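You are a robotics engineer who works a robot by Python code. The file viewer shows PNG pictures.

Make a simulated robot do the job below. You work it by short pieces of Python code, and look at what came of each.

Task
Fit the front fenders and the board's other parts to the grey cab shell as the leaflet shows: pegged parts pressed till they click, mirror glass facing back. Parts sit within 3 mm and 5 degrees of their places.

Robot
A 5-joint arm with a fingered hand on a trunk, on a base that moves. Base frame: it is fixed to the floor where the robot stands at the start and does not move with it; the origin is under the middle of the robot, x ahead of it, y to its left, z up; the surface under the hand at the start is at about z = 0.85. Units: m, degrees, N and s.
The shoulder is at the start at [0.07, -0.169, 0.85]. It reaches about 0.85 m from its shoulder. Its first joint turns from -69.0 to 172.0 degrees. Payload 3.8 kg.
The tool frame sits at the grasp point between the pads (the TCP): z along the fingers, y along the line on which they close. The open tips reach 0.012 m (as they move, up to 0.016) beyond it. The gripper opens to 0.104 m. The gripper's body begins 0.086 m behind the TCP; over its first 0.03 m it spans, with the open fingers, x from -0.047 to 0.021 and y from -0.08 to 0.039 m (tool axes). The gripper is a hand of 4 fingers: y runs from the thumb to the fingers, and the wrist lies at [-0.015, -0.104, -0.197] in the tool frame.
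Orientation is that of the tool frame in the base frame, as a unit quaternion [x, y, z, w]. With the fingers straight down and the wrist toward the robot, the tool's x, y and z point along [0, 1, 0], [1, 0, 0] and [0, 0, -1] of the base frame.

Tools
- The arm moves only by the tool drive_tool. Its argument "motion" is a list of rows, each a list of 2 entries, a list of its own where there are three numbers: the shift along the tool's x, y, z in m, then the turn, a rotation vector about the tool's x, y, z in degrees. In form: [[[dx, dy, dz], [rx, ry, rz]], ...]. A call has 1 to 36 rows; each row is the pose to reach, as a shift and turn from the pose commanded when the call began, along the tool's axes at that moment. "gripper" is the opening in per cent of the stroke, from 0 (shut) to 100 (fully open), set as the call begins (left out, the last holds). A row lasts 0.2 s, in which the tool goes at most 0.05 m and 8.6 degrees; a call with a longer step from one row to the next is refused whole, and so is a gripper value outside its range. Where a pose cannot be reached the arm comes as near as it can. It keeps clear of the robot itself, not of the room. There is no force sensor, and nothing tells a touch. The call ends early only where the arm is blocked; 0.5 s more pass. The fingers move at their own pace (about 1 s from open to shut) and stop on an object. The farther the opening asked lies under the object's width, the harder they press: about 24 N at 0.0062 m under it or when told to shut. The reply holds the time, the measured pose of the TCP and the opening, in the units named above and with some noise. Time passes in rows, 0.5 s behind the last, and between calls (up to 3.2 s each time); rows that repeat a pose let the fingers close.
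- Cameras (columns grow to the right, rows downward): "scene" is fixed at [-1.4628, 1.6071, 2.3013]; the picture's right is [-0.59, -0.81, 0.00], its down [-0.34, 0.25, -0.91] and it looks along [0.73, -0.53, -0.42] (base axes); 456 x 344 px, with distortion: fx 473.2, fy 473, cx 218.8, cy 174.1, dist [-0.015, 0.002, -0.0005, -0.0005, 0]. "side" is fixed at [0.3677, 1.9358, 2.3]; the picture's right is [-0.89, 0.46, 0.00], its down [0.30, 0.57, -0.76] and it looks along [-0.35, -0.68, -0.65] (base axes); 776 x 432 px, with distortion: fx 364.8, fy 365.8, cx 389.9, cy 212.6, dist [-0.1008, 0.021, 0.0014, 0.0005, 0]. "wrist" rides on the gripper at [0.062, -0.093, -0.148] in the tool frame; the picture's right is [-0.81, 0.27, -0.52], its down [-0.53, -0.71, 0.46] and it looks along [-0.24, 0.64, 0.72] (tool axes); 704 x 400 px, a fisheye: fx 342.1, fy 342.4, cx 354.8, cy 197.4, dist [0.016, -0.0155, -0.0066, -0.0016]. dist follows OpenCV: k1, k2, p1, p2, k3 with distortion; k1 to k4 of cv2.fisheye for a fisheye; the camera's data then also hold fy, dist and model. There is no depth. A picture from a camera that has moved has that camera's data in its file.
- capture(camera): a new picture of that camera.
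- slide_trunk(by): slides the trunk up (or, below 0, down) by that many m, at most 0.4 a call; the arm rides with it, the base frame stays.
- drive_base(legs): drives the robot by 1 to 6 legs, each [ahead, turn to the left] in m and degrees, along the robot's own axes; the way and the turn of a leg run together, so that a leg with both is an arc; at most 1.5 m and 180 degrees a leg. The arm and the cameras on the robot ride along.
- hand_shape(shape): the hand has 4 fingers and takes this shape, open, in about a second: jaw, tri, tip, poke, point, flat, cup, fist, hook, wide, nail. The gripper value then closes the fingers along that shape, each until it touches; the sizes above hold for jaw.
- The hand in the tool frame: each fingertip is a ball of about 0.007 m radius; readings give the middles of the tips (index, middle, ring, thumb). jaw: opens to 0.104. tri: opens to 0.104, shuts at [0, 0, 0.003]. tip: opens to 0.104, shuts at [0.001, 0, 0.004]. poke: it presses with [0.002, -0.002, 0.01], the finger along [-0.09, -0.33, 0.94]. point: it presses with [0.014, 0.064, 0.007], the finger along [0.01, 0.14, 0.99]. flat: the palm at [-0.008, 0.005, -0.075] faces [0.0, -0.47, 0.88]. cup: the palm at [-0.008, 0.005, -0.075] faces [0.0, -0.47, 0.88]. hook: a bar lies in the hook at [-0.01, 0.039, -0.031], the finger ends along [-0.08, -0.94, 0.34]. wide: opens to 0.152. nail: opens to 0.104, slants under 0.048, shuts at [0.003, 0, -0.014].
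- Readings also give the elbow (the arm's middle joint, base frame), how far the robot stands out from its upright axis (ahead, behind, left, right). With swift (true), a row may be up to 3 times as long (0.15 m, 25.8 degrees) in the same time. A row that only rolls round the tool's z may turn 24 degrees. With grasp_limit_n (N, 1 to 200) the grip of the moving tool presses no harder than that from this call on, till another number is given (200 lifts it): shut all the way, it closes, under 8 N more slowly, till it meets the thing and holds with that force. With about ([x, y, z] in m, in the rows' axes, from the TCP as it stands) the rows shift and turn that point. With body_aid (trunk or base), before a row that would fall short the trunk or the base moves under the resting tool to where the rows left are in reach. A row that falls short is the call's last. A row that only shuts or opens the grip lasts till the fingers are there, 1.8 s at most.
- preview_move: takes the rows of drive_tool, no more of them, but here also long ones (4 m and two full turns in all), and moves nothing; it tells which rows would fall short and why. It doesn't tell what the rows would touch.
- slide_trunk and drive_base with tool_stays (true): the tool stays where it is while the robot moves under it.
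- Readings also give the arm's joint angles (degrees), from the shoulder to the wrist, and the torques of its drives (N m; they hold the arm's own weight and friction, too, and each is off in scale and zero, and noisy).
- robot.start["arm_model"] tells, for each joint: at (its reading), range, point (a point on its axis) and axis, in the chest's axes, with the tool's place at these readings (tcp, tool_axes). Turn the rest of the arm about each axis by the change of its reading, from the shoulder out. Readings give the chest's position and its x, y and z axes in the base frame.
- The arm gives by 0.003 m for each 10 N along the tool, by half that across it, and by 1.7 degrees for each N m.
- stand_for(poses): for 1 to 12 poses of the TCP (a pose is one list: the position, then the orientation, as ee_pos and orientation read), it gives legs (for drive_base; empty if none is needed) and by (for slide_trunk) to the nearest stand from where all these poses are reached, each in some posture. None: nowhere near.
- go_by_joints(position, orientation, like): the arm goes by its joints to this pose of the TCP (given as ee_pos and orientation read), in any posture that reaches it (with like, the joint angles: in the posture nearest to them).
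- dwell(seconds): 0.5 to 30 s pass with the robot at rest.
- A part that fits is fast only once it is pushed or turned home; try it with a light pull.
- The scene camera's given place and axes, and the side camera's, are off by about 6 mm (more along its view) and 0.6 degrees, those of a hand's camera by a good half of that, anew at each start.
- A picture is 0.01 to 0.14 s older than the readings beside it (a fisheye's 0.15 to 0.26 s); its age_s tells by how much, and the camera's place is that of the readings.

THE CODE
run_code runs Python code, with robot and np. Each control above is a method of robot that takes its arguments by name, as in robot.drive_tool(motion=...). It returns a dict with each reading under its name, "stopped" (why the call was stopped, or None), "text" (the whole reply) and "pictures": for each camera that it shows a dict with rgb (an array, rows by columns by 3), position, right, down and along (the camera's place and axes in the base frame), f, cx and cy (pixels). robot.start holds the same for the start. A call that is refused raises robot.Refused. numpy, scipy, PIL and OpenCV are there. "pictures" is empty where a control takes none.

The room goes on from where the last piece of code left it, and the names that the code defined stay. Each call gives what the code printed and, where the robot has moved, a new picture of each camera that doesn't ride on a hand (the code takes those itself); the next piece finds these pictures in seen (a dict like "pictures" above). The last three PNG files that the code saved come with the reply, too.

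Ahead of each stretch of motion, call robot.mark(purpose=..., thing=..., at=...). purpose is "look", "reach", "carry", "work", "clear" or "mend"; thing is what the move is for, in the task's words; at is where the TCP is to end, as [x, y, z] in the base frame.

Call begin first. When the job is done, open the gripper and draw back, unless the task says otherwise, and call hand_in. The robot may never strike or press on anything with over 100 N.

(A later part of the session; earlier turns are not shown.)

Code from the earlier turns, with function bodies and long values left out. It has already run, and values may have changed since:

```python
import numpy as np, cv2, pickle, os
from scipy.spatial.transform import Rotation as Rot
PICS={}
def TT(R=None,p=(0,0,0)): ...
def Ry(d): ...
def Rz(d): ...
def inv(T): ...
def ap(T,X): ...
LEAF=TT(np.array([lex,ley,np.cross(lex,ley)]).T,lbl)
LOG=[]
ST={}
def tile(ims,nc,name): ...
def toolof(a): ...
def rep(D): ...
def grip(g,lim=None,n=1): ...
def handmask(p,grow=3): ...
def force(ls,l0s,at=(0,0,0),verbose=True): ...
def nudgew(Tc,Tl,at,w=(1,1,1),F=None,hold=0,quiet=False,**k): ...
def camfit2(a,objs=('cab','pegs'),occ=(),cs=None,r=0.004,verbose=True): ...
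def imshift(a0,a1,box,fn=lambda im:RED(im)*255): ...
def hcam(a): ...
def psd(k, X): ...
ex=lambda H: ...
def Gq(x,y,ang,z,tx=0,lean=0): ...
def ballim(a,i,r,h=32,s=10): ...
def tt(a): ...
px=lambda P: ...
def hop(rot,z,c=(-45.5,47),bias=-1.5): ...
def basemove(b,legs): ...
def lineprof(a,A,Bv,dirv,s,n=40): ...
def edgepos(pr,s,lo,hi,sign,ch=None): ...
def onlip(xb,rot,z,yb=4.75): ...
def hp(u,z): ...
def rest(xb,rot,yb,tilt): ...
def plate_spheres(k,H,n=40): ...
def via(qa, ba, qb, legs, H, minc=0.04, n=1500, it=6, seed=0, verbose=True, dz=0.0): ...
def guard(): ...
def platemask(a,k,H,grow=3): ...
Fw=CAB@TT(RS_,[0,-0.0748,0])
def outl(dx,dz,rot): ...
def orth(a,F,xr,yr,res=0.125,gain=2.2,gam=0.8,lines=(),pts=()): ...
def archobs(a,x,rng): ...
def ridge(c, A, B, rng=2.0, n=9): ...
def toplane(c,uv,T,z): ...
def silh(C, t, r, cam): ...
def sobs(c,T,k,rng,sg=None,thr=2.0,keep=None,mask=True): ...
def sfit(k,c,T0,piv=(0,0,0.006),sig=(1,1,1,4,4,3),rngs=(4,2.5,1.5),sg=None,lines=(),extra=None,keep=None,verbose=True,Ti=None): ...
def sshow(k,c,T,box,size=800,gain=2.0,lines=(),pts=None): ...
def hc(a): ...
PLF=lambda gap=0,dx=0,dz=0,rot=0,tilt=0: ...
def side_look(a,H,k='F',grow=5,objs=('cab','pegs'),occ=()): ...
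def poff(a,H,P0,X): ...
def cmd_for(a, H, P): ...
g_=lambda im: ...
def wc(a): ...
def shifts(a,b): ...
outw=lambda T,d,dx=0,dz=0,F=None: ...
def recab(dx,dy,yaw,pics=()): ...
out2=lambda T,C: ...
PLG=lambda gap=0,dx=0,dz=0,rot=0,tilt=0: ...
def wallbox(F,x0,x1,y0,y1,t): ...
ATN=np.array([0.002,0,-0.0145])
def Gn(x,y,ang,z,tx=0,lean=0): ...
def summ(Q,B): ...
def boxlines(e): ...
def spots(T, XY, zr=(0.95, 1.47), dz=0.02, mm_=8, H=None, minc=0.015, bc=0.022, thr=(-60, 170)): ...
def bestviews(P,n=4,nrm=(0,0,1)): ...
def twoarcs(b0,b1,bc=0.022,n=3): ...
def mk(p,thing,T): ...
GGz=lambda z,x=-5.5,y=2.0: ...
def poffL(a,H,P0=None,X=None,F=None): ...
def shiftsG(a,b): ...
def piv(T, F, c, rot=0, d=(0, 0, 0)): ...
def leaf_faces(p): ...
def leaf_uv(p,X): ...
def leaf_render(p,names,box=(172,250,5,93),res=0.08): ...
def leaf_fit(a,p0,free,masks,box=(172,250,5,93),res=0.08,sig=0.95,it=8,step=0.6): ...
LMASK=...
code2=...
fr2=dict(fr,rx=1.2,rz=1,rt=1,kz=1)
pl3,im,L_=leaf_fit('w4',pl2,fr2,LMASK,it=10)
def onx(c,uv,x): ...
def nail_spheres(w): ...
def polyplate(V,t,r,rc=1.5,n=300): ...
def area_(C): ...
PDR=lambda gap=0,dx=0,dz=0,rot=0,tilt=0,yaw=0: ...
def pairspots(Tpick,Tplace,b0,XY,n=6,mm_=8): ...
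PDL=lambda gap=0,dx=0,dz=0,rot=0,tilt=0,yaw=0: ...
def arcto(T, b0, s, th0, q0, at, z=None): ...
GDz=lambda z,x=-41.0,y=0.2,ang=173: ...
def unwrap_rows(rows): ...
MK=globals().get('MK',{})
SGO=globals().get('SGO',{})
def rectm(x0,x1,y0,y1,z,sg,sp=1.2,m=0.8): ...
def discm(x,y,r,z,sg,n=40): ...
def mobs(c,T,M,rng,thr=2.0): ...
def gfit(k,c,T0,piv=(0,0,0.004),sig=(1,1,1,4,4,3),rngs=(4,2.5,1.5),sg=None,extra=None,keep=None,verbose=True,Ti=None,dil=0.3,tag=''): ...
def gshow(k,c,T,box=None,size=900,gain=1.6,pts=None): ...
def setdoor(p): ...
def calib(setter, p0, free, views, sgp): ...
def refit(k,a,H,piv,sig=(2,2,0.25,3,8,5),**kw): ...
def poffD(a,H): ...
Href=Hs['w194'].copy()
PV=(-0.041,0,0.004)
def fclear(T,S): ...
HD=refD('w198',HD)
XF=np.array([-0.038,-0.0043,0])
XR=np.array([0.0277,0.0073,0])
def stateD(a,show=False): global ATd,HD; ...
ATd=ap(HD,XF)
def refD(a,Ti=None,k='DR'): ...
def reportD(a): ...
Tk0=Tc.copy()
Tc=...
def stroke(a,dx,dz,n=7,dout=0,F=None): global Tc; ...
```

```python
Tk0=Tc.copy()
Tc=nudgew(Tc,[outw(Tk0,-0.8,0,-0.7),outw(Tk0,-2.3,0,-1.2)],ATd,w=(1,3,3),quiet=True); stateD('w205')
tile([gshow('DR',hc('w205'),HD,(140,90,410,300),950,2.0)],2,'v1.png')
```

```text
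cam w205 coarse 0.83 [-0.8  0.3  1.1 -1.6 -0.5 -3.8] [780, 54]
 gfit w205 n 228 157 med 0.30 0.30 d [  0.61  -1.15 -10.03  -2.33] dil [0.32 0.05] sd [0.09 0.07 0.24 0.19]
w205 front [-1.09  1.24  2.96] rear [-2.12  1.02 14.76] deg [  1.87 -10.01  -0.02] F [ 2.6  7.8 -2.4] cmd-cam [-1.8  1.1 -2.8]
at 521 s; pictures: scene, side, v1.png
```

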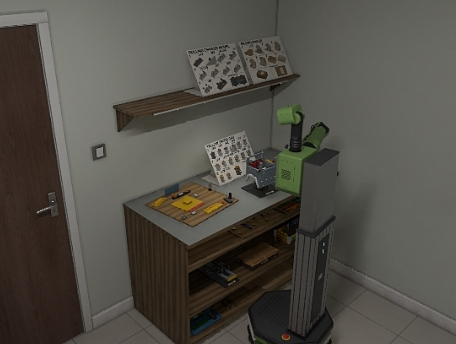

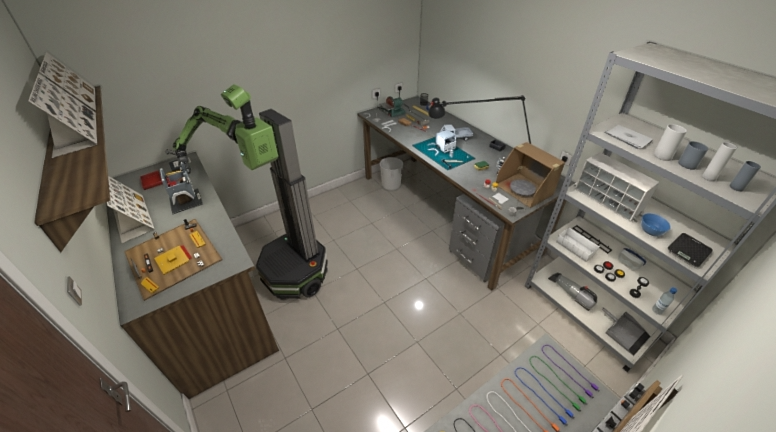

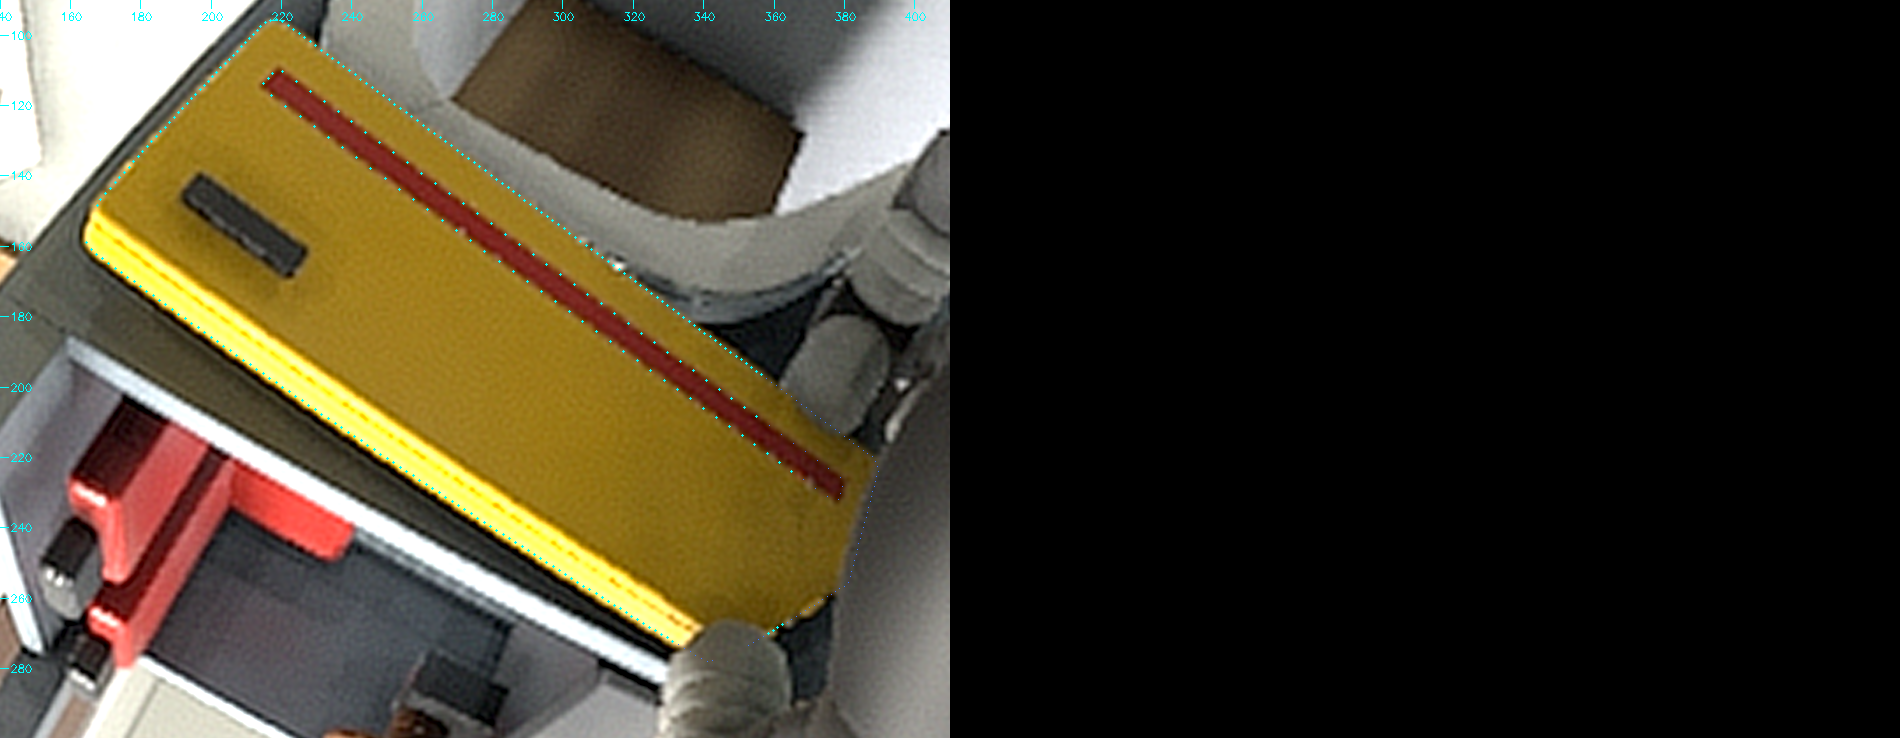

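```python
code3=code2.replace("bx3('pl',-p['plx'],p['plx'],-p['ply'],p['ply']","bx3('pl',p['pcx']-p['plx'],p['pcx']+p['plx'],-p['ply'],p['ply']")
code3=code3.replace("return F\ndef leaf_uv","return [(n,P+[0,p['fy'],0] if n.startswith(('pan','pstripe','wiper','hl','lens','gr','bump','plate','ind')) else P,l) for n,P,l in F]\ndef leaf_uv")
exec(code3); open('lib22.py','w').write(code3)
fr3=dict(fr2,pcx=1.5,fy=1,fx=1.2,fz=1); 
for k in ('rz',): fr3.pop(k)
pl5,im,L_=leaf_fit('w4',dict(pl3,pcx=0,fy=0,rz=0),fr3,LMASK,it=12)
fr4={k:v for k,v in fr3.items() if k not in('fx','fz')}
pl6,im,L_=leaf_fit('w4',dict(pl3,pcx=0,fy=0,rz=0),fr4,LMASK,it=12)
for a in ['w48','w34','w157']:
    p_,_,_=leaf_fit(a,pl6,dict(u=6,v=6),LMASK,it=4,sig=1.5); p_,_,_=leaf_fit(a,p_,fr4,LMASK,it=8)
tile([orth(a,LEAF,(320,420),(-2,95),res=0.11,gain=1.25,gam=0.9) for a in ('w4','w156')],2,'v1.png')
```

```text
w4 rms 2.9 az 35.03(0.04) el 27.48(0.03) s 233.15(0.12) u 843.28(0.05) v 201.49(0.08) asp -13.47(0.57) sh1 8.81(0.67) sh2 -9.11(0.69) plx 96.40(0.19) ply 94.15(0.15) plz -113.50(0.23) plt 7.12(0.27) ptx -5.37(0.79) pth 31.72(0.45) dx 1.27(0.23) dz 32.76(0.22) bz -51.69(0.19) hz -17.23(0.35) gz -19.68(0.32) pz 31.62(0.17) vl 22.70(1.08) vz 118.79(0.71) rx 3.00(0.16) rt 8.98(0.50) kz 3.38(0.24) pcx 1.00(0.26) fy 0.09(0.14) fx -0.51(0.25) fz 4.59(0.25)
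w4 rms 2.9 az 35.12(0.04) el 27.81(0.04) s 230.72(0.12) u 843.02(0.05) v 203.15(0.07) asp -4.97(0.57) sh1 13.08(0.58) sh2 -4.58(0.74) plx 96.11(0.21) ply 94.96(0.15) plz -117.83(0.22) plt 6.73(0.29) ptx -3.65(0.81) pth 31.83(0.44) dx 1.89(0.20) dz 30.44(0.20) bz -53.81(0.18) hz -18.98(0.38) gz -21.51(0.30) pz 30.27(0.17) vl 20.94(1.32) vz 118.02(0.90) rx 2.14(0.17) rt 9.22(0.46) kz 2.89(0.25) pcx 2.16(0.26) fy -0.13(0.14)
w48 rms 3.9 u 845.50(0.11) v 202.17(0.11)
w48 rms 2.9 az 34.85(0.05) el 27.78(0.04) s 229.52(0.14) u 845.32(0.07) v 202.06(0.09) asp -2.08(0.79) sh1 8.40(0.72) sh2 3.18(0.86) plx 96.13(0.26) ply 94.70(0.22) plz -119.89(0.20) plt 6.17(0.32) ptx -0.19(1.20) pth 32.34(0.74) dx 1.53(0.31) dz 29.75(0.27) bz -52.74(0.25) hz -17.07(0.76) gz -22.03(0.37) pz 30.22(0.28) vl 28.33(1.56) vz 121.63(1.07) rx 1.62(0.23) rt 10.57(0.92) kz 3.39(0.48) pcx 5.00(0.35) fy -1.10(0.22)
w34 rms 4.0 u 848.28(0.11) v 199.33(0.11)
w34 rms 3.0 az 35.77(0.07) el 27.73(0.05) s 229.87(0.19) u 848.49(0.08) v 198.63(0.14) asp -6.22(1.00) sh1 18.06(1.01) sh2 -6.39(0.99) plx 96.31(0.36) ply 95.69(0.28) plz -118.11(0.31) plt 5.93(0.51) ptx -2.22(1.26) pth 31.73(0.79) dx 2.17(0.39) dz 30.59(0.44) bz -51.61(0.29) hz -18.89(0.66) gz -21.74(0.54) pz 30.71(0.34) vl 36.11(1.72) vz 121.81(1.07) rx 2.42(0.28) rt 9.94(1.26) kz 4.76(0.56) pcx 2.45(0.39) fy -0.66(0.24)
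w157 rms 4.1 u 848.70(0.12) v 198.06(0.11)
w157 rms 3.1 az 35.34(0.07) el 27.83(0.06) s 230.44(0.20) u 848.77(0.08) v 197.69(0.11) asp 3.31(1.25) sh1 9.32(1.05) sh2 0.81(1.15) plx 95.31(0.32) ply 95.48(0.24) plz -118.10(0.34) plt 6.84(0.41) ptx -1.80(1.23) pth 32.51(0.72) dx 2.54(0.40) dz 30.34(0.34) bz -52.28(0.28) hz -19.07(0.63) gz -21.45(0.47) pz 30.01(0.35) vl 38.74(1.74) vz 119.51(1.17) rx 1.42(0.29) rt 10.49(0.99) kz 6.71(0.62) pcx 2.61(0.41) fy -0.62(0.28)
at 521 s; pictures: v1.png
```

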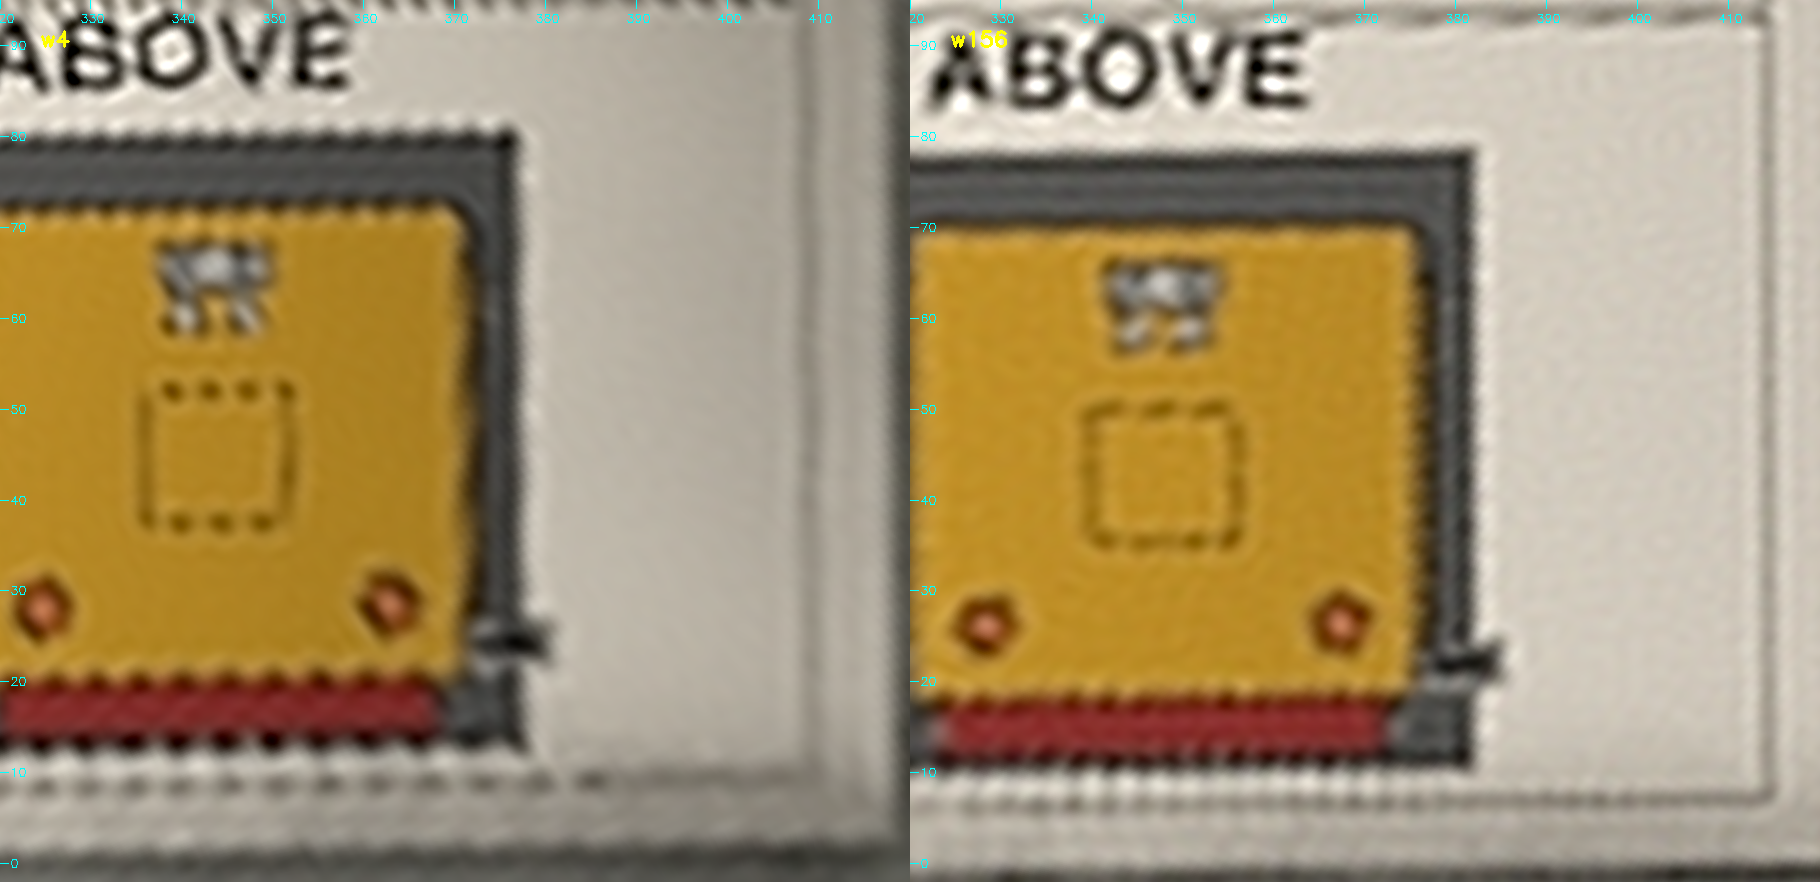

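```python
def refD(a,Ti=None,k='DR'): return gfit(k,hc(a),Href@TT(None,[0,0.00019,0]),piv=PV,sig=(2,0,2,0,8,5),rngs=(6,3,2,1.5),tag=a,Ti=Ti,dil=0.6)
for a in ('w198','w199','w200','w201','w202','w203','w204','w205'): 
    H_=gfit('DR',hc(a),Href@TT(None,[0,0.00019,0]),piv=PV,sig=(2,0,2,0,8,5),rngs=(9,6,3,2,1.5),Ti=HD if a>'w199' else None,dil=0.6,verbose=False); P=inv(Fw)@toolof(a)@H_
    print(a,'depth',((inv(Href)@H_@np.r_[PV,1])[:3]-PV).round(4)*1000,'front',((ap(P,XF)-XF-[0,0.031,0])*1000).round(2),'deg',np.degrees(Rot.from_matrix(P[:3,:3]).as_rotvec()).round(2))
HD=H_
stroke('w206',0.35,-2.2,n=5,dout=1.0)
```

```text
w198 depth [0.4 0.2 0.1] front [0.92 0.99 6.94] deg [-0.08 -0.17 -1.09]
w199 depth [0.3 0.2 0.4] front [ 0.2  -2.34  5.07] deg [ 0.22 -4.58  0.98]
w200 depth [-0.4  0.2  1.2] front [0.46 2.93 5.22] deg [ 1.2  -7.6   2.09]
w201 depth [0.3 0.2 1.1] front [ 2.18 -1.86  5.29] deg [-0.24 -7.69  0.83]
w202 depth [0.3 0.2 1.2] front [1.79 3.92 5.45] deg [ 1.26 -8.38  0.8 ]
w203 depth [0.5 0.2 1.2] front [ 0.67 -3.44  4.95] deg [ 0.14 -8.44  0.6 ]
w204 depth [0.3 0.2 2. ] front [-1.38  3.23  5.61] deg [ 1.94 -9.76 -0.95]
w205 depth [0.4 0.2 1.8] front [-1.46  2.49  4.76] deg [ 1.85 -9.28 -0.51]
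cam w206 coarse 0.83 [ 0.  -0.1 -1.2 -1.  -0.2 -1.9] [792, 29]
 gfit w206 n 67 44 med 0.28 0.76 d [ -1.62  -1.83 -15.19  -0.21] dil [ 0.14 -0.09] sd [0.11 0.2  0.61 0.43]
w206 front [-2.62  1.21  1.24] rear [-5.32  2.93 18.72] deg [  1.28 -15.22   1.69] F [ 0.8  3.7 -1.7] cmd-cam [-1.8  0.3 -1.5]
at 523 s; pictures: scene, side
```

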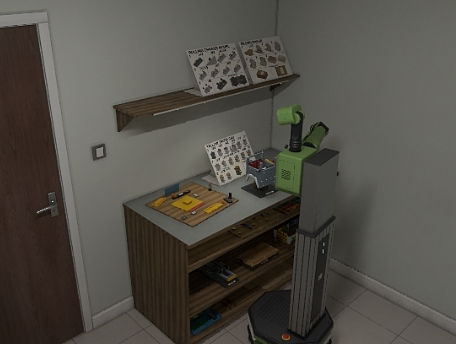

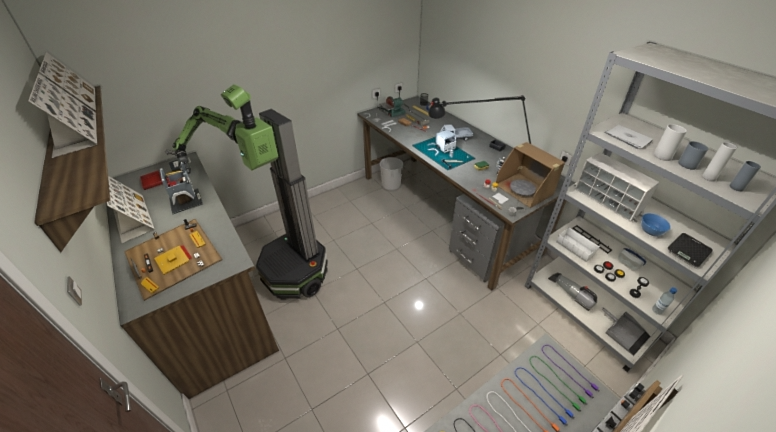

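```python
best=None
for yw in (-8,-4,0,3):
    Ti=Href@TT(None,PV)@TT(Ry(yw)@Rz(-1.5),[0,0,0.001])@TT(None,-np.array(PV)); H_=refD('w206',Ti)
HD=H_; 
def repD(a,H): 
    P=inv(Fw)@toolof(a)@H; print(a,'front',((ap(P,XF)-XF-[0,0.031,0])*1000).round(2),'rear',((ap(P,XR)-XR-[0,0.031,0])*1000).round(2),'deg',np.degrees(Rot.from_matrix(P[:3,:3]).as_rotvec()).round(2))
PICS['w206']['mask']=handmask(PICS['w206'])*(1-platemask('w206','DR',HD,5)); camfit2('w206',['cab','pegs']); repD('w206',HD)
tile([gshow('DR',hc('w206'),HD,(140,90,410,300),950,2.0)],2,'v1.png')
```

```text
gfit w206 n 225 156 med 0.25 0.14 d [-0.2   1.36 -6.    0.16] dil [-0.17 -0.07] sd [0.09 0.07 0.25 0.17]
 gfit w206 n 225 156 med 0.25 0.15 d [-0.2   1.35 -6.01  0.17] dil [-0.17 -0.08] sd [0.09 0.07 0.25 0.17]
 gfit w206 n 225 156 med 0.26 0.14 d [-0.18  1.36 -5.98  0.15] dil [-0.16 -0.07] sd [0.09 0.07 0.25 0.17]
 gfit w206 n 118 150 med 0.56 0.19 d [  0.75   1.65 -18.38  10.18] dil [-1.18 -0.3 ] sd [0.19 0.09 0.41 0.31]
cam w206 coarse 0.82 [-0.  -0.  -1.2 -0.7 -0.1 -2.3] [730, 32]
w206 front [0.64 1.99 5.07] rear [-6.6  14.98 25.78] deg [  1.33 -18.5   12.07]
at 523 s; pictures: v1.png
```

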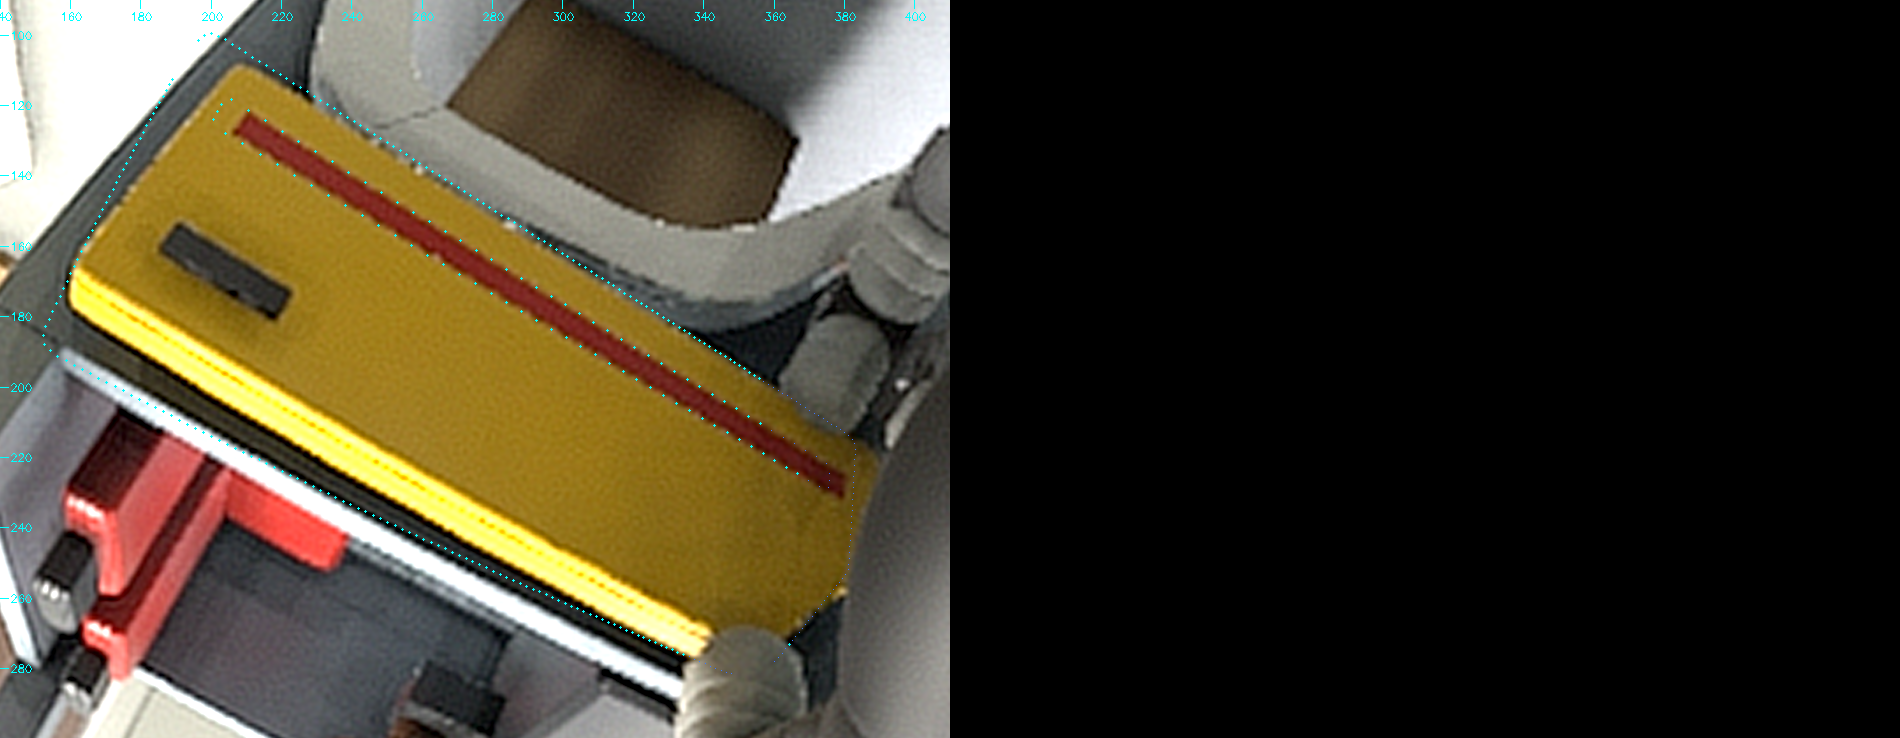

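```python
def refD(a,Ti=None,k='DR'):
    T0_=Href@TT(None,[0,0.00019,0]); Ti=T0_ if Ti is None else Ti; A=TT(None,PV); c=hc(a); best=None
    for yw,rl in ((0,0),(3,0),(-3,0),(3,2),(0,2),(0,-2)):
        T=Ti@A@TT(Ry(yw)@Rz(rl),[0,0,0])@inv(A); o=sobs(c,T,k,3,SGO[k]); m=mobs(c,T,MK[k][0],3); sc=len(o['w'])+(len(m['w']) if m else 0)
        if best is None or sc>best[0]*1.05: best=(sc,T)
    return gfit(k,c,T0_,piv=PV,sig=(2,0,2,0,8,5),rngs=(9,6,3,2,1.5),tag=a,Ti=best[1],dil=0.6)
HD=refD('w206',Href@TT(None,PV)@TT(Ry(-6),[0,0,0.001])@TT(None,-np.array(PV)))
PICS['w206']['mask']=handmask(PICS['w206'])*(1-platemask('w206','DR',HD,5)); camfit2('w206',['cab','pegs']); repD('w206',HD); ATd=ap(HD,XF)
print(rep(inv(Fw)@toolof('w205'))[0],rep(inv(Fw)@toolof('w206'))[0])
tile([gshow('DR',hc('w206'),HD,(140,90,410,300),950,2.0)],2,'v1.png')
```

```text
gfit w206 n 225 156 med 0.24 0.14 d [-0.17  1.36 -5.95  0.12] dil [-0.16 -0.07] sd [0.09 0.07 0.25 0.17]
cam w206 coarse 0.83 [ 0.1 -0.1 -1.1 -1.  -0.4 -2. ] [815, 31]
w206 front [-1.68  1.2   3.83] rear [-2.52  3.55 10.9 ] deg [ 1.13 -5.98  2.13]
[-45.79  33.79  -3.84] [-45.44  32.28  -4.2 ]
at 523 s; pictures: v1.png
```

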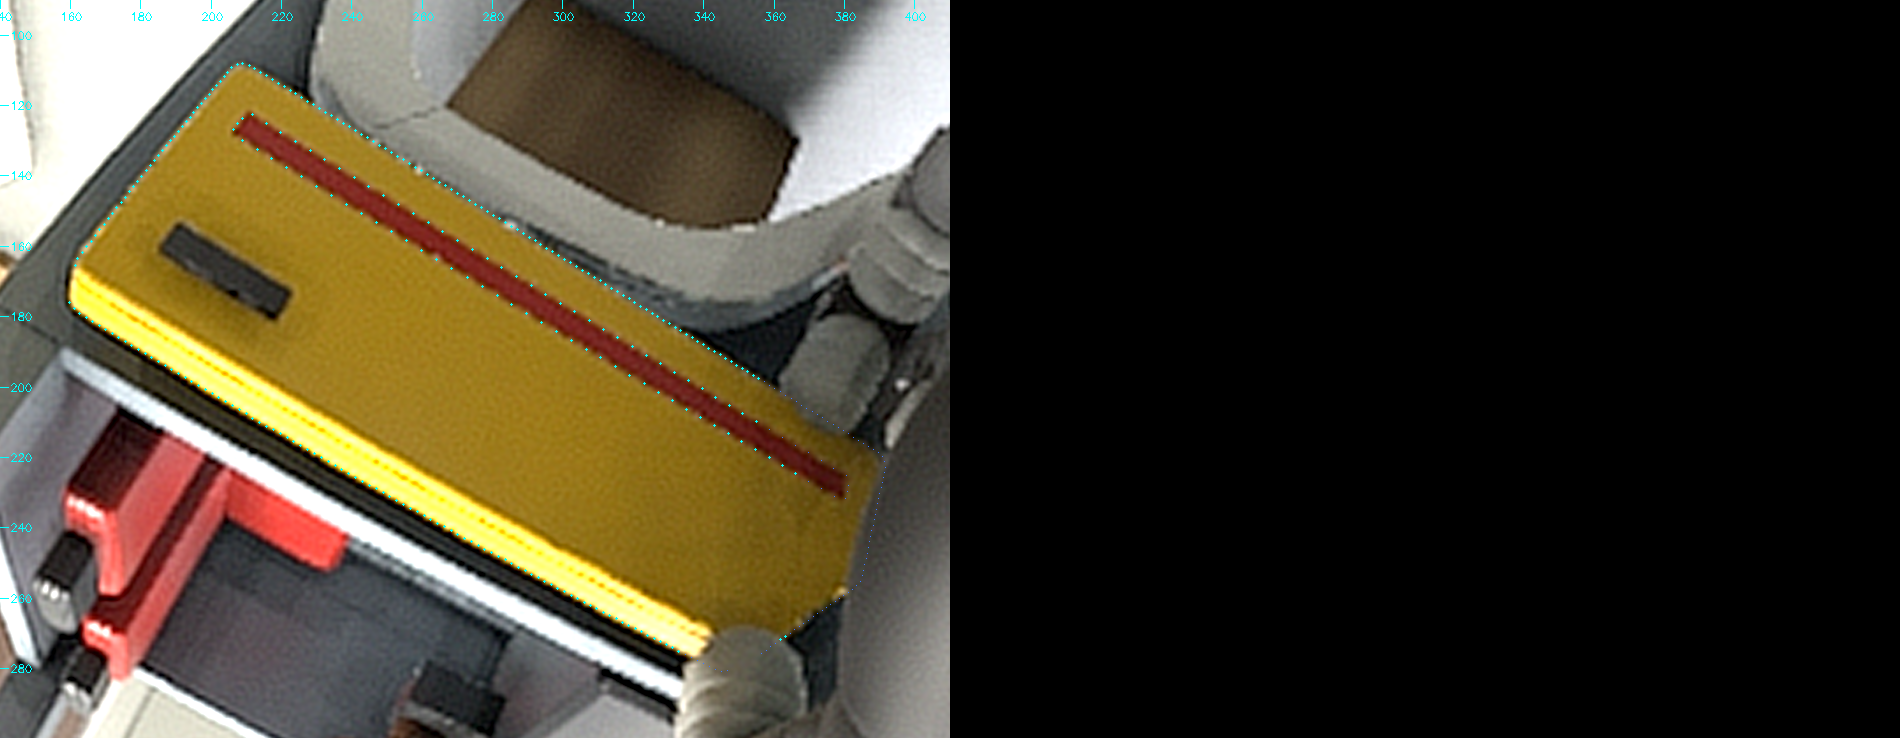

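```python
def turnabout(T,Pw,F,rv=(0,0,0),d=(0,0,0)):
    R=F[:3,:3]@Rot.from_rotvec(np.radians(rv)).as_matrix()@F[:3,:3].T; return TT(None,np.array(Pw)+F[:3,:3]@np.array(d)/1000)@TT(R,[0,0,0])@TT(None,-np.array(Pw))@T
Tk0=Tc.copy(); Pw_=ap(Tk0,ATd)
Tc=nudgew(Tc,[turnabout(Tk0,Pw_,Fw,(0,1.0*u*5,-1.7*min(1,2*u)),(-0.6*min(1,2*u),0,-0.4*u)) for u in (0.25,0.5,0.75,1)],ATd,w=(0.6,3,3))
HD=HD@TT(None,PV)@TT(Ry(-0.5),[0,0,0])@TT(None,-np.array(PV)); stateD('w207')
tile([gshow('DR',hc('w207'),HD,(140,90,410,300),950,2.0)],2,'v1.png')
```

```text
end q [ -53.7  108.3   75.    68.5 -130.5] mm 0.00 deg [-3.28 -0.03 -0.07]
nudge t 523.6 None w 0.0374 tq [ 8.41  9.35 -0.47  0.13  0.02] []
cam w207 coarse 0.83 [-0.9  0.   0.2  0.   1.8 -4.3] [809, 53]
 gfit w207 n 226 156 med 0.22 0.15 d [ 0.33  1.66 -8.32 -1.78] dil [-0.18 -0.07] sd [0.08 0.07 0.23 0.16]
w207 front [-1.39  0.85  2.75] rear [-1.32 -0.12  6.28] deg [-2.32 -3.47 -0.91] F [ 2.8  1.2 -2.3] cmd-cam [-2.1  0.7 -0.4]
at 524 s; pictures: scene, side, v1.png
```

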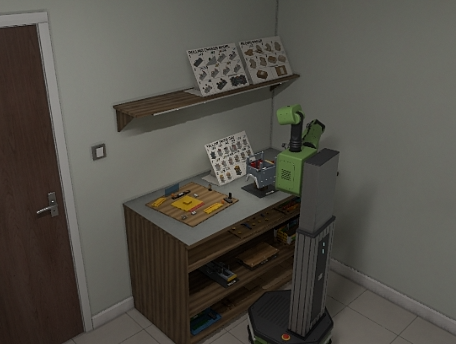

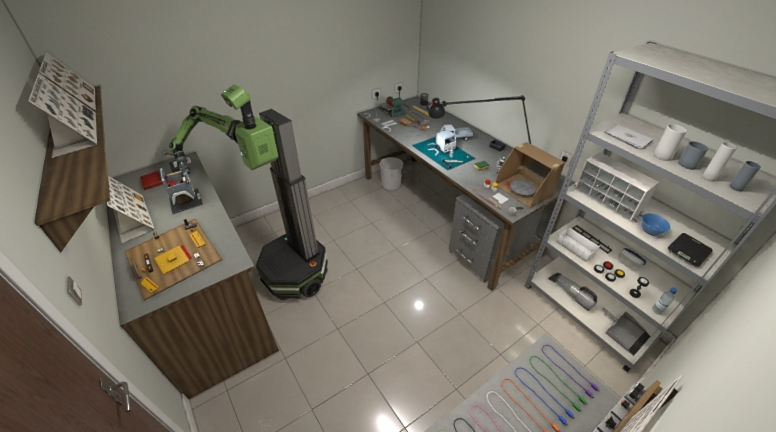

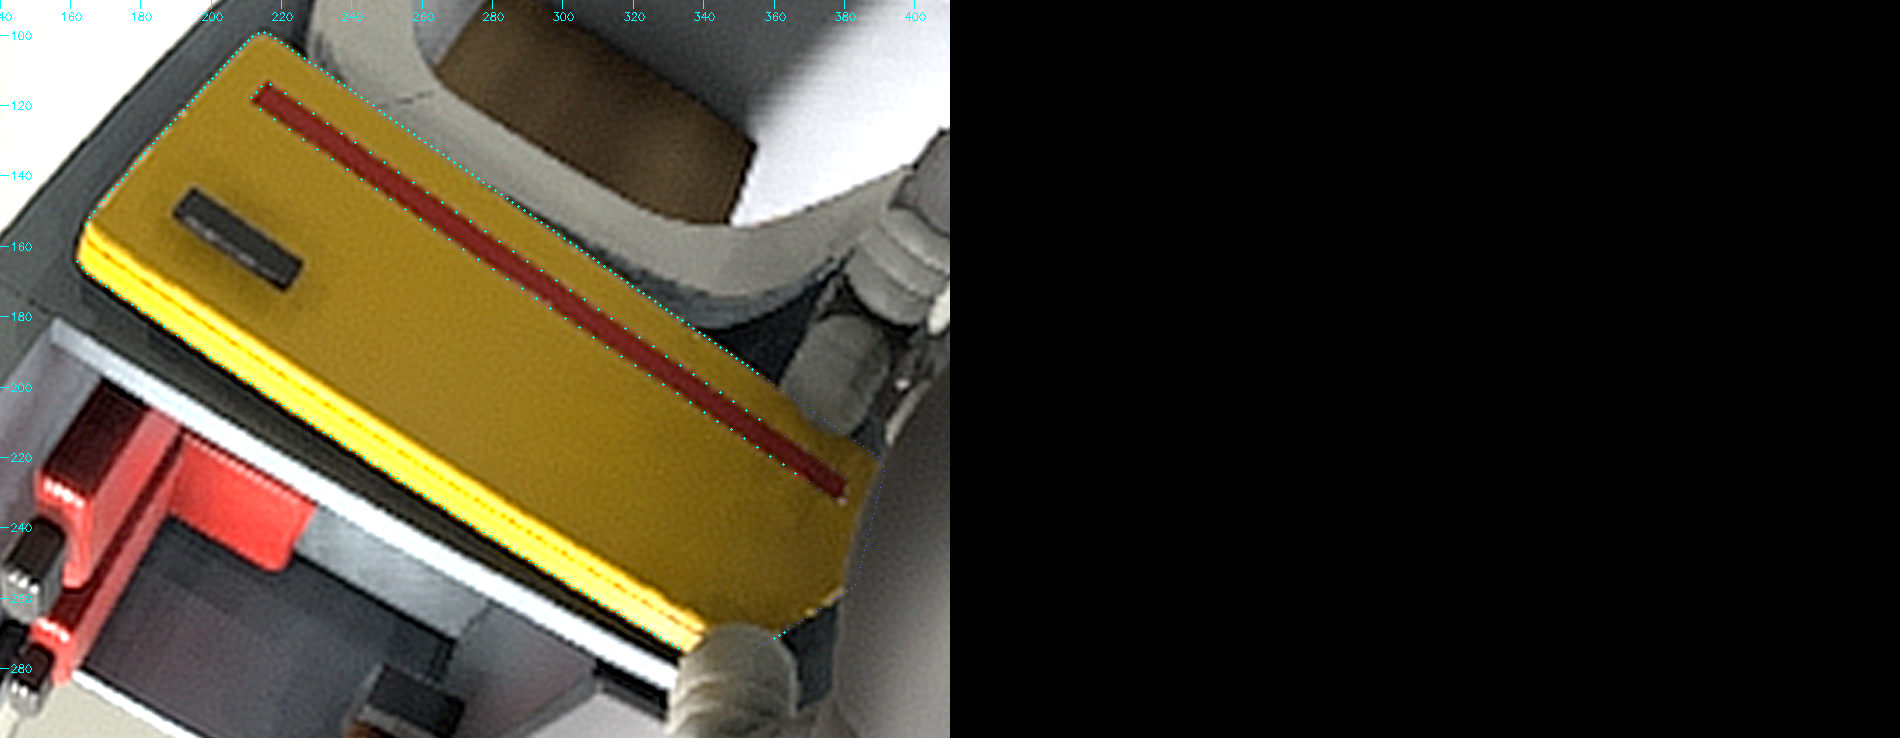

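```python
Tk0=Tc.copy(); Pw_=ap(Tk0,ATd)
Tc=nudgew(Tc,[turnabout(Tk0,Pw_,Fw,(0,0.5*u,r),(-0.4,0.3,-1.3)) for u,r in ((0.3,0.3),(0.6,0.7),(1,1.1),(1,1.5))],ATd,w=(0.6,3,3),quiet=True)
stateD('w208')
tile([gshow('DR',hc('w208'),HD,(140,90,410,300),950,2.0)],2,'v1.png')
```

```text
cam w208 coarse 0.84 [-0.4  1.1  0.5  1.1  0.5 -2.5] [851, 54]
 gfit w208 n 226 156 med 0.16 0.15 d [ 0.54  1.81 -7.71 -2.27] dil [-0.19 -0.06] sd [0.08 0.07 0.22 0.16]
w208 front [-1.44  1.39  2.46] rear [-1.41  0.9   4.96] deg [-1.97 -2.52 -0.46] F [ 1.8  1.9 -0.1] cmd-cam [-2.4  0.4 -1.3]
at 526 s; pictures: scene, side, v1.png
```

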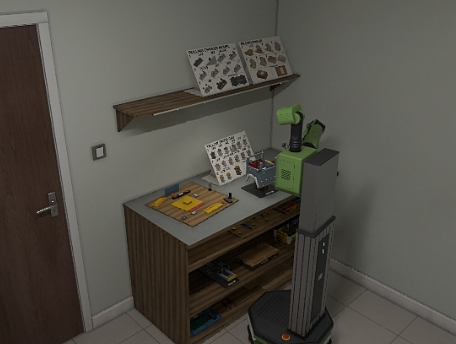

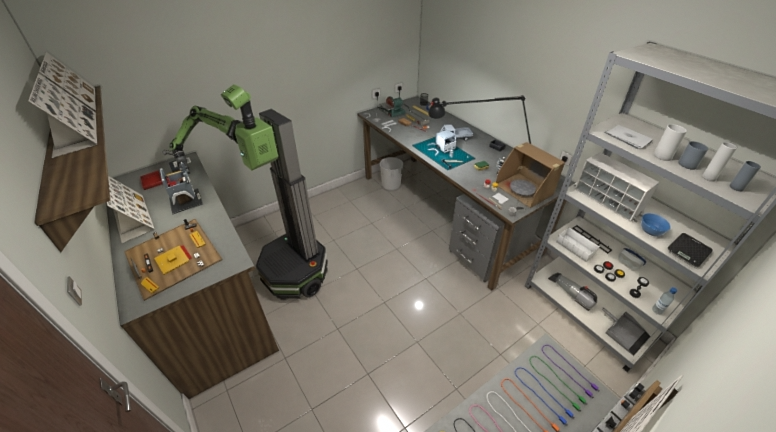

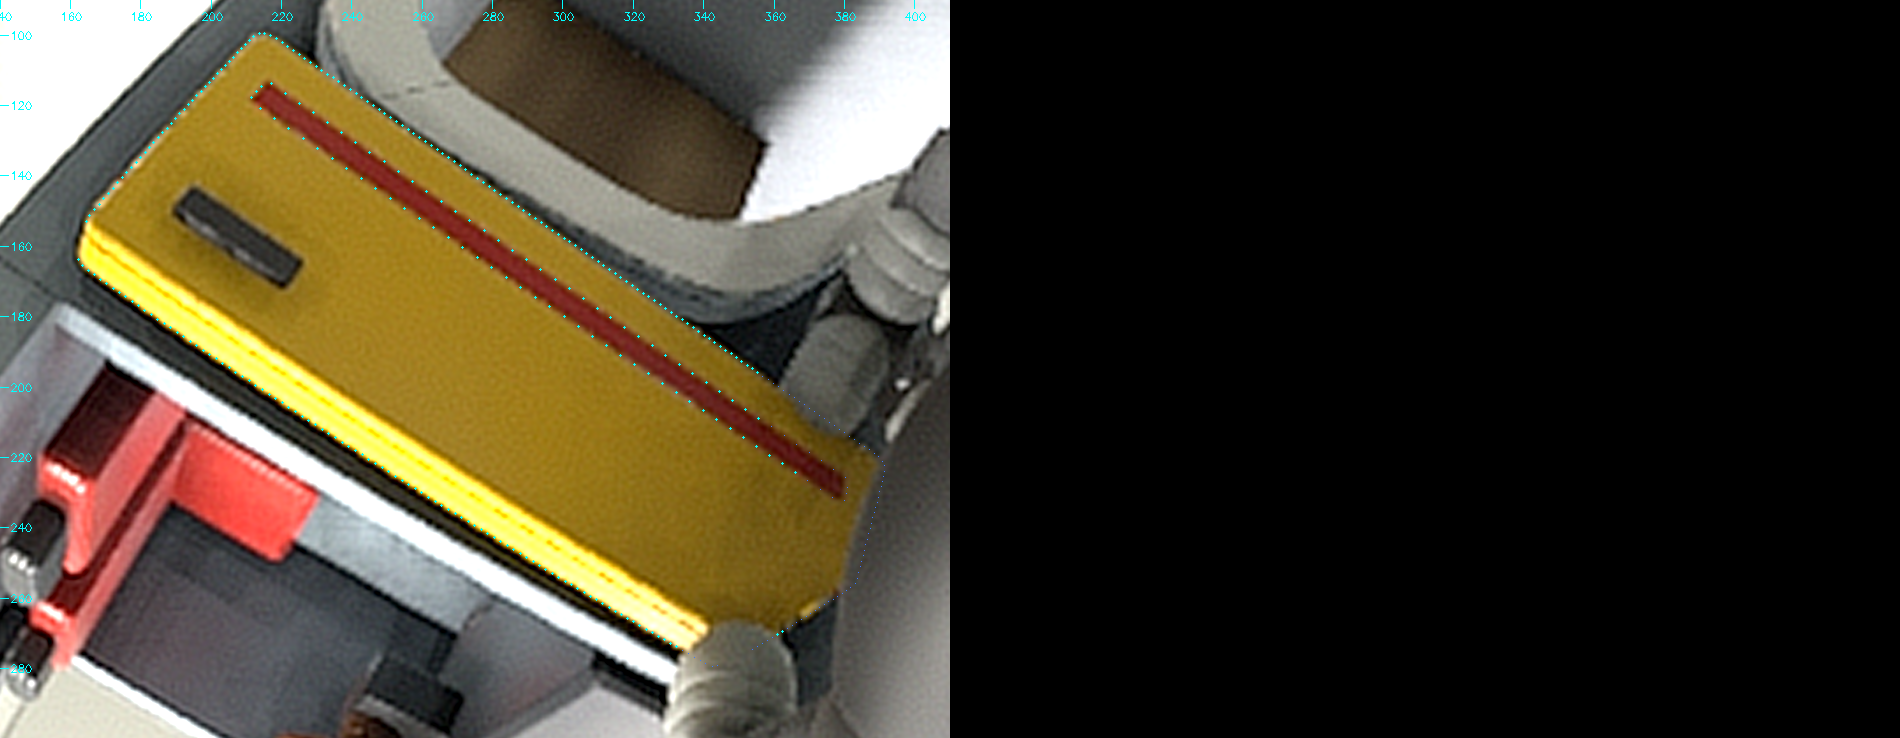

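```python
Tk0=Tc.copy(); Pw_=ap(Tk0,ATd)
Tc=nudgew(Tc,[turnabout(Tk0,Pw_,Fw,(0,2.2*u,0.3*u),(0,0,-1.6*u)) for u in (0.35,0.7,1)],ATd,w=(0.6,3,3),quiet=True)
stateD('w209')
print('handle',imshift('w208','w209',(184,138,232,176),fn=g_),'stripe end',imshift('w208','w209',(360,215,385,238),fn=lambda im:im[...,1]))
tile([gshow('DR',hc('w209'),HD,(140,90,410,300),950,2.0)],2,'v1.png')
```

```text
cam w209 coarse 0.83 [-2.   0.2  0.2 -0.7  0.  -1.6] [848, 53]
 gfit w209 n 224 156 med 0.21 0.17 d [ 0.58  1.97 -8.17 -2.33] dil [-0.2  -0.09] sd [0.08 0.08 0.23 0.17]
w209 front [-1.6   1.16  1.75] rear [-1.62  1.28  2.06] deg [-2.92 -0.78  0.09] F [-0.1  2.5 -0.6] cmd-cam [-2.1  0.6 -2. ]
handle (array([ 0.7, -1.3]), 0.99) stripe end (array([ 0.1, -0.9]), 0.9)
at 527 s; pictures: scene, side, v1.png
```

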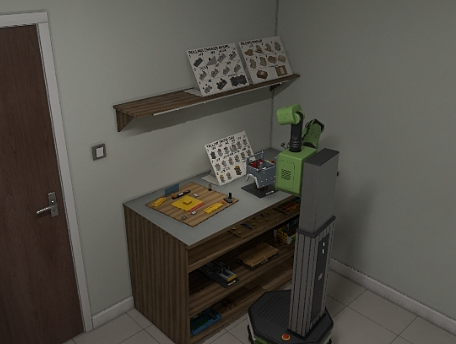

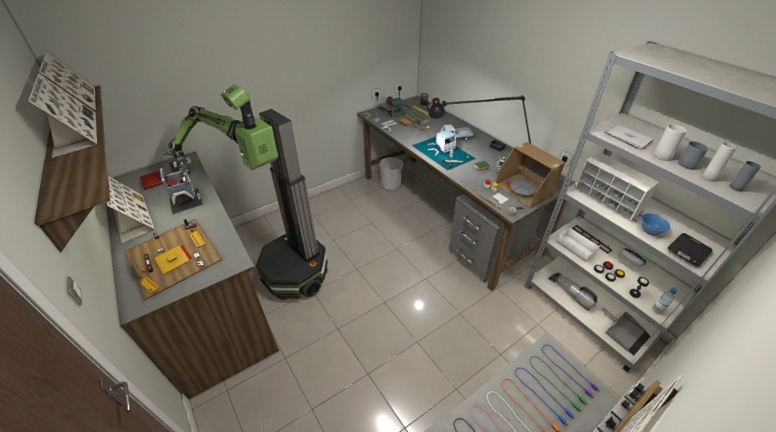

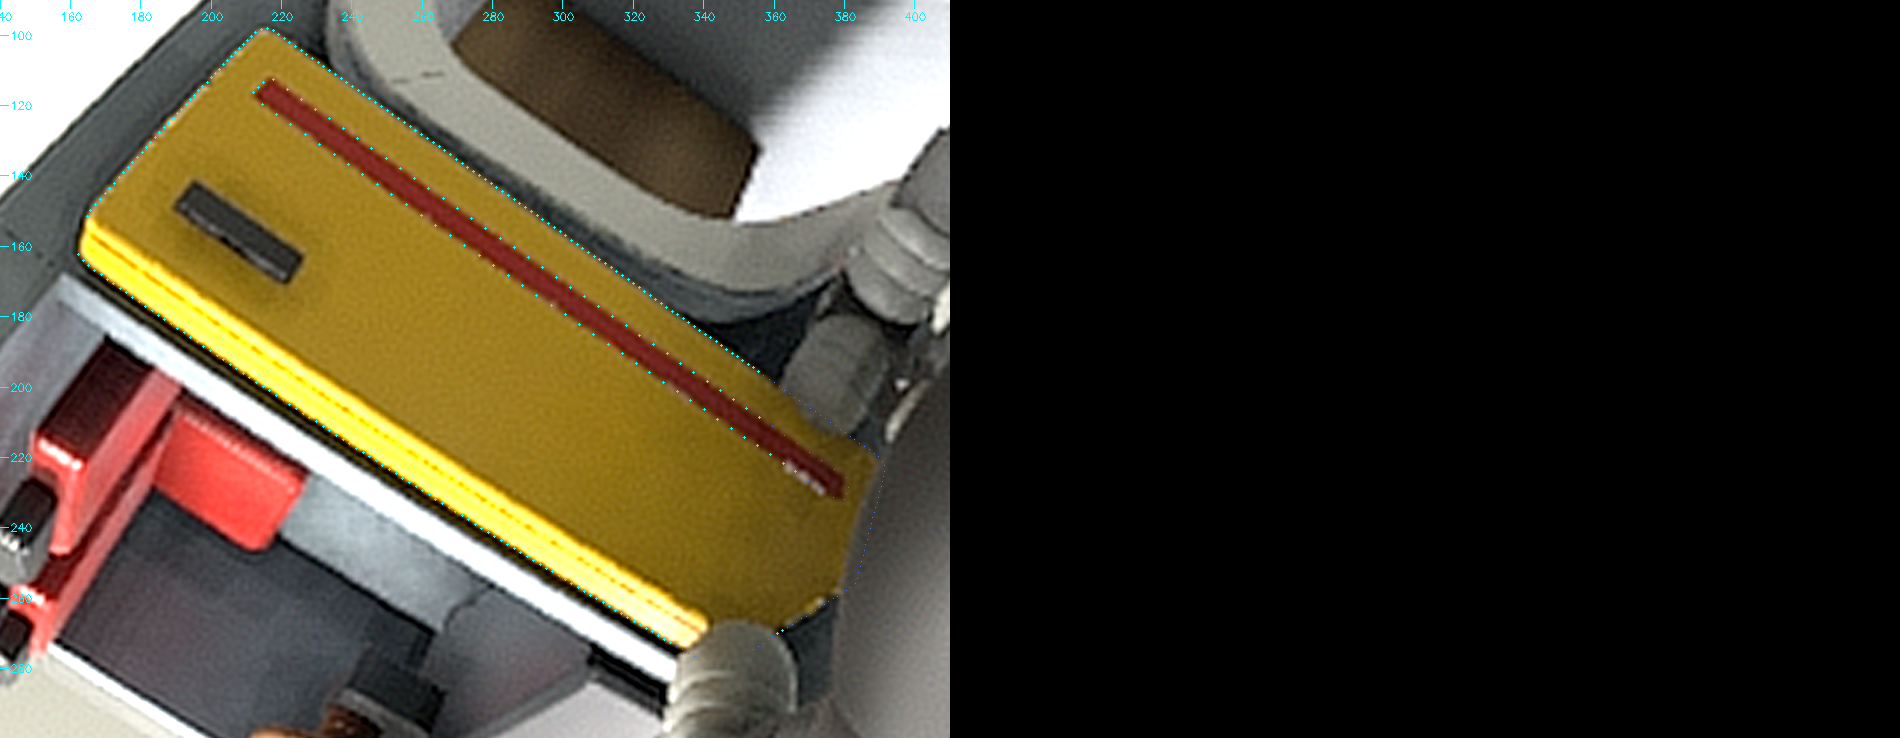

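```python
PD1=toolof('w209')@HD
Tc0=outw(Tc,1.3)
grip(46,8)
Tc=nudgew(Tc,[outw(Tc0,5),outw(Tc0,14,3),outw(Tc0,16,18),outw(Tc0,15,36)],ATN,w=(1,1,1))
grip(0,20); base_=LOG[-2:]
Tc=nudgew(Tc,[outw(Tc0,10,36),outw(Tc0,7,36),outw(Tc0,4.3,36)],ATN,w=(1,1,1))
side_look('w210',inv(ST['T'])@PD1,k='DR'); force(LOG[-2:],base_,ATN)
print(((Tc[:3,3]-toolof('w210')[:3,3])@Fw[:3,:3]*1000).round(1),(ap(inv(Fw)@toolof('w210'),[0.003,0,-0.0063])*1000).round(1))
P_=gfit('DR',wc('w210'),PDR(0,-1.8,0.4),sig=(2,2,0,0,0,1.5),rngs=(5,3,2,1.5),dil=0.6)
tile([gshow('DR',wc('w210'),P_,(180,100,420,330),950,2.0)],2,'v1.png')
```

```text
grip t 528.5 w 0.0483 tips [0.0011, 0.0313, -0.0142] [0.0007, -0.0312, -0.0144] None
end q [ -54.8  113.1   71.5   64.  -130.1] mm 0.01 deg [-7.39 -1.83 -3.51]
nudge t 530.0 None w 0.0476 tq [ 9.61  8.54 -0.17  0.49 -0.01] []
grip t 532.6 w 0.0001 tips [0.0032, 0.0047, -0.0139] [0.0017, -0.0072, -0.0153] None
end q [ -54.2  113.4   73.6   62.5 -129.5] mm 0.01 deg [-7.12 -1.77 -3.38]
nudge t 533.7 None w 0.0001 tq [ 9.12  9.42  1.74  1.06 -0.07] []
cam w210 coarse 0.84 [-0.7  1.4  1.1  1.6  2.9  0.7] [797, 119]
t 534.2 hand pushes (cab axes) [-0.4  5.5 -1.3] res [ 0.08 -0.1   0.05 -0.01 -0.  ]
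[-2.2  0.7 -4.8] [-7.3 30.9  8.3]
 gfit  n 156 87 med 0.22 0.24 d [-0.39  0.53 -0.16] dil [0.68 0.09] sd [0.07 0.08 0.13]
at 534 s; pictures: scene, side, v1.png
```

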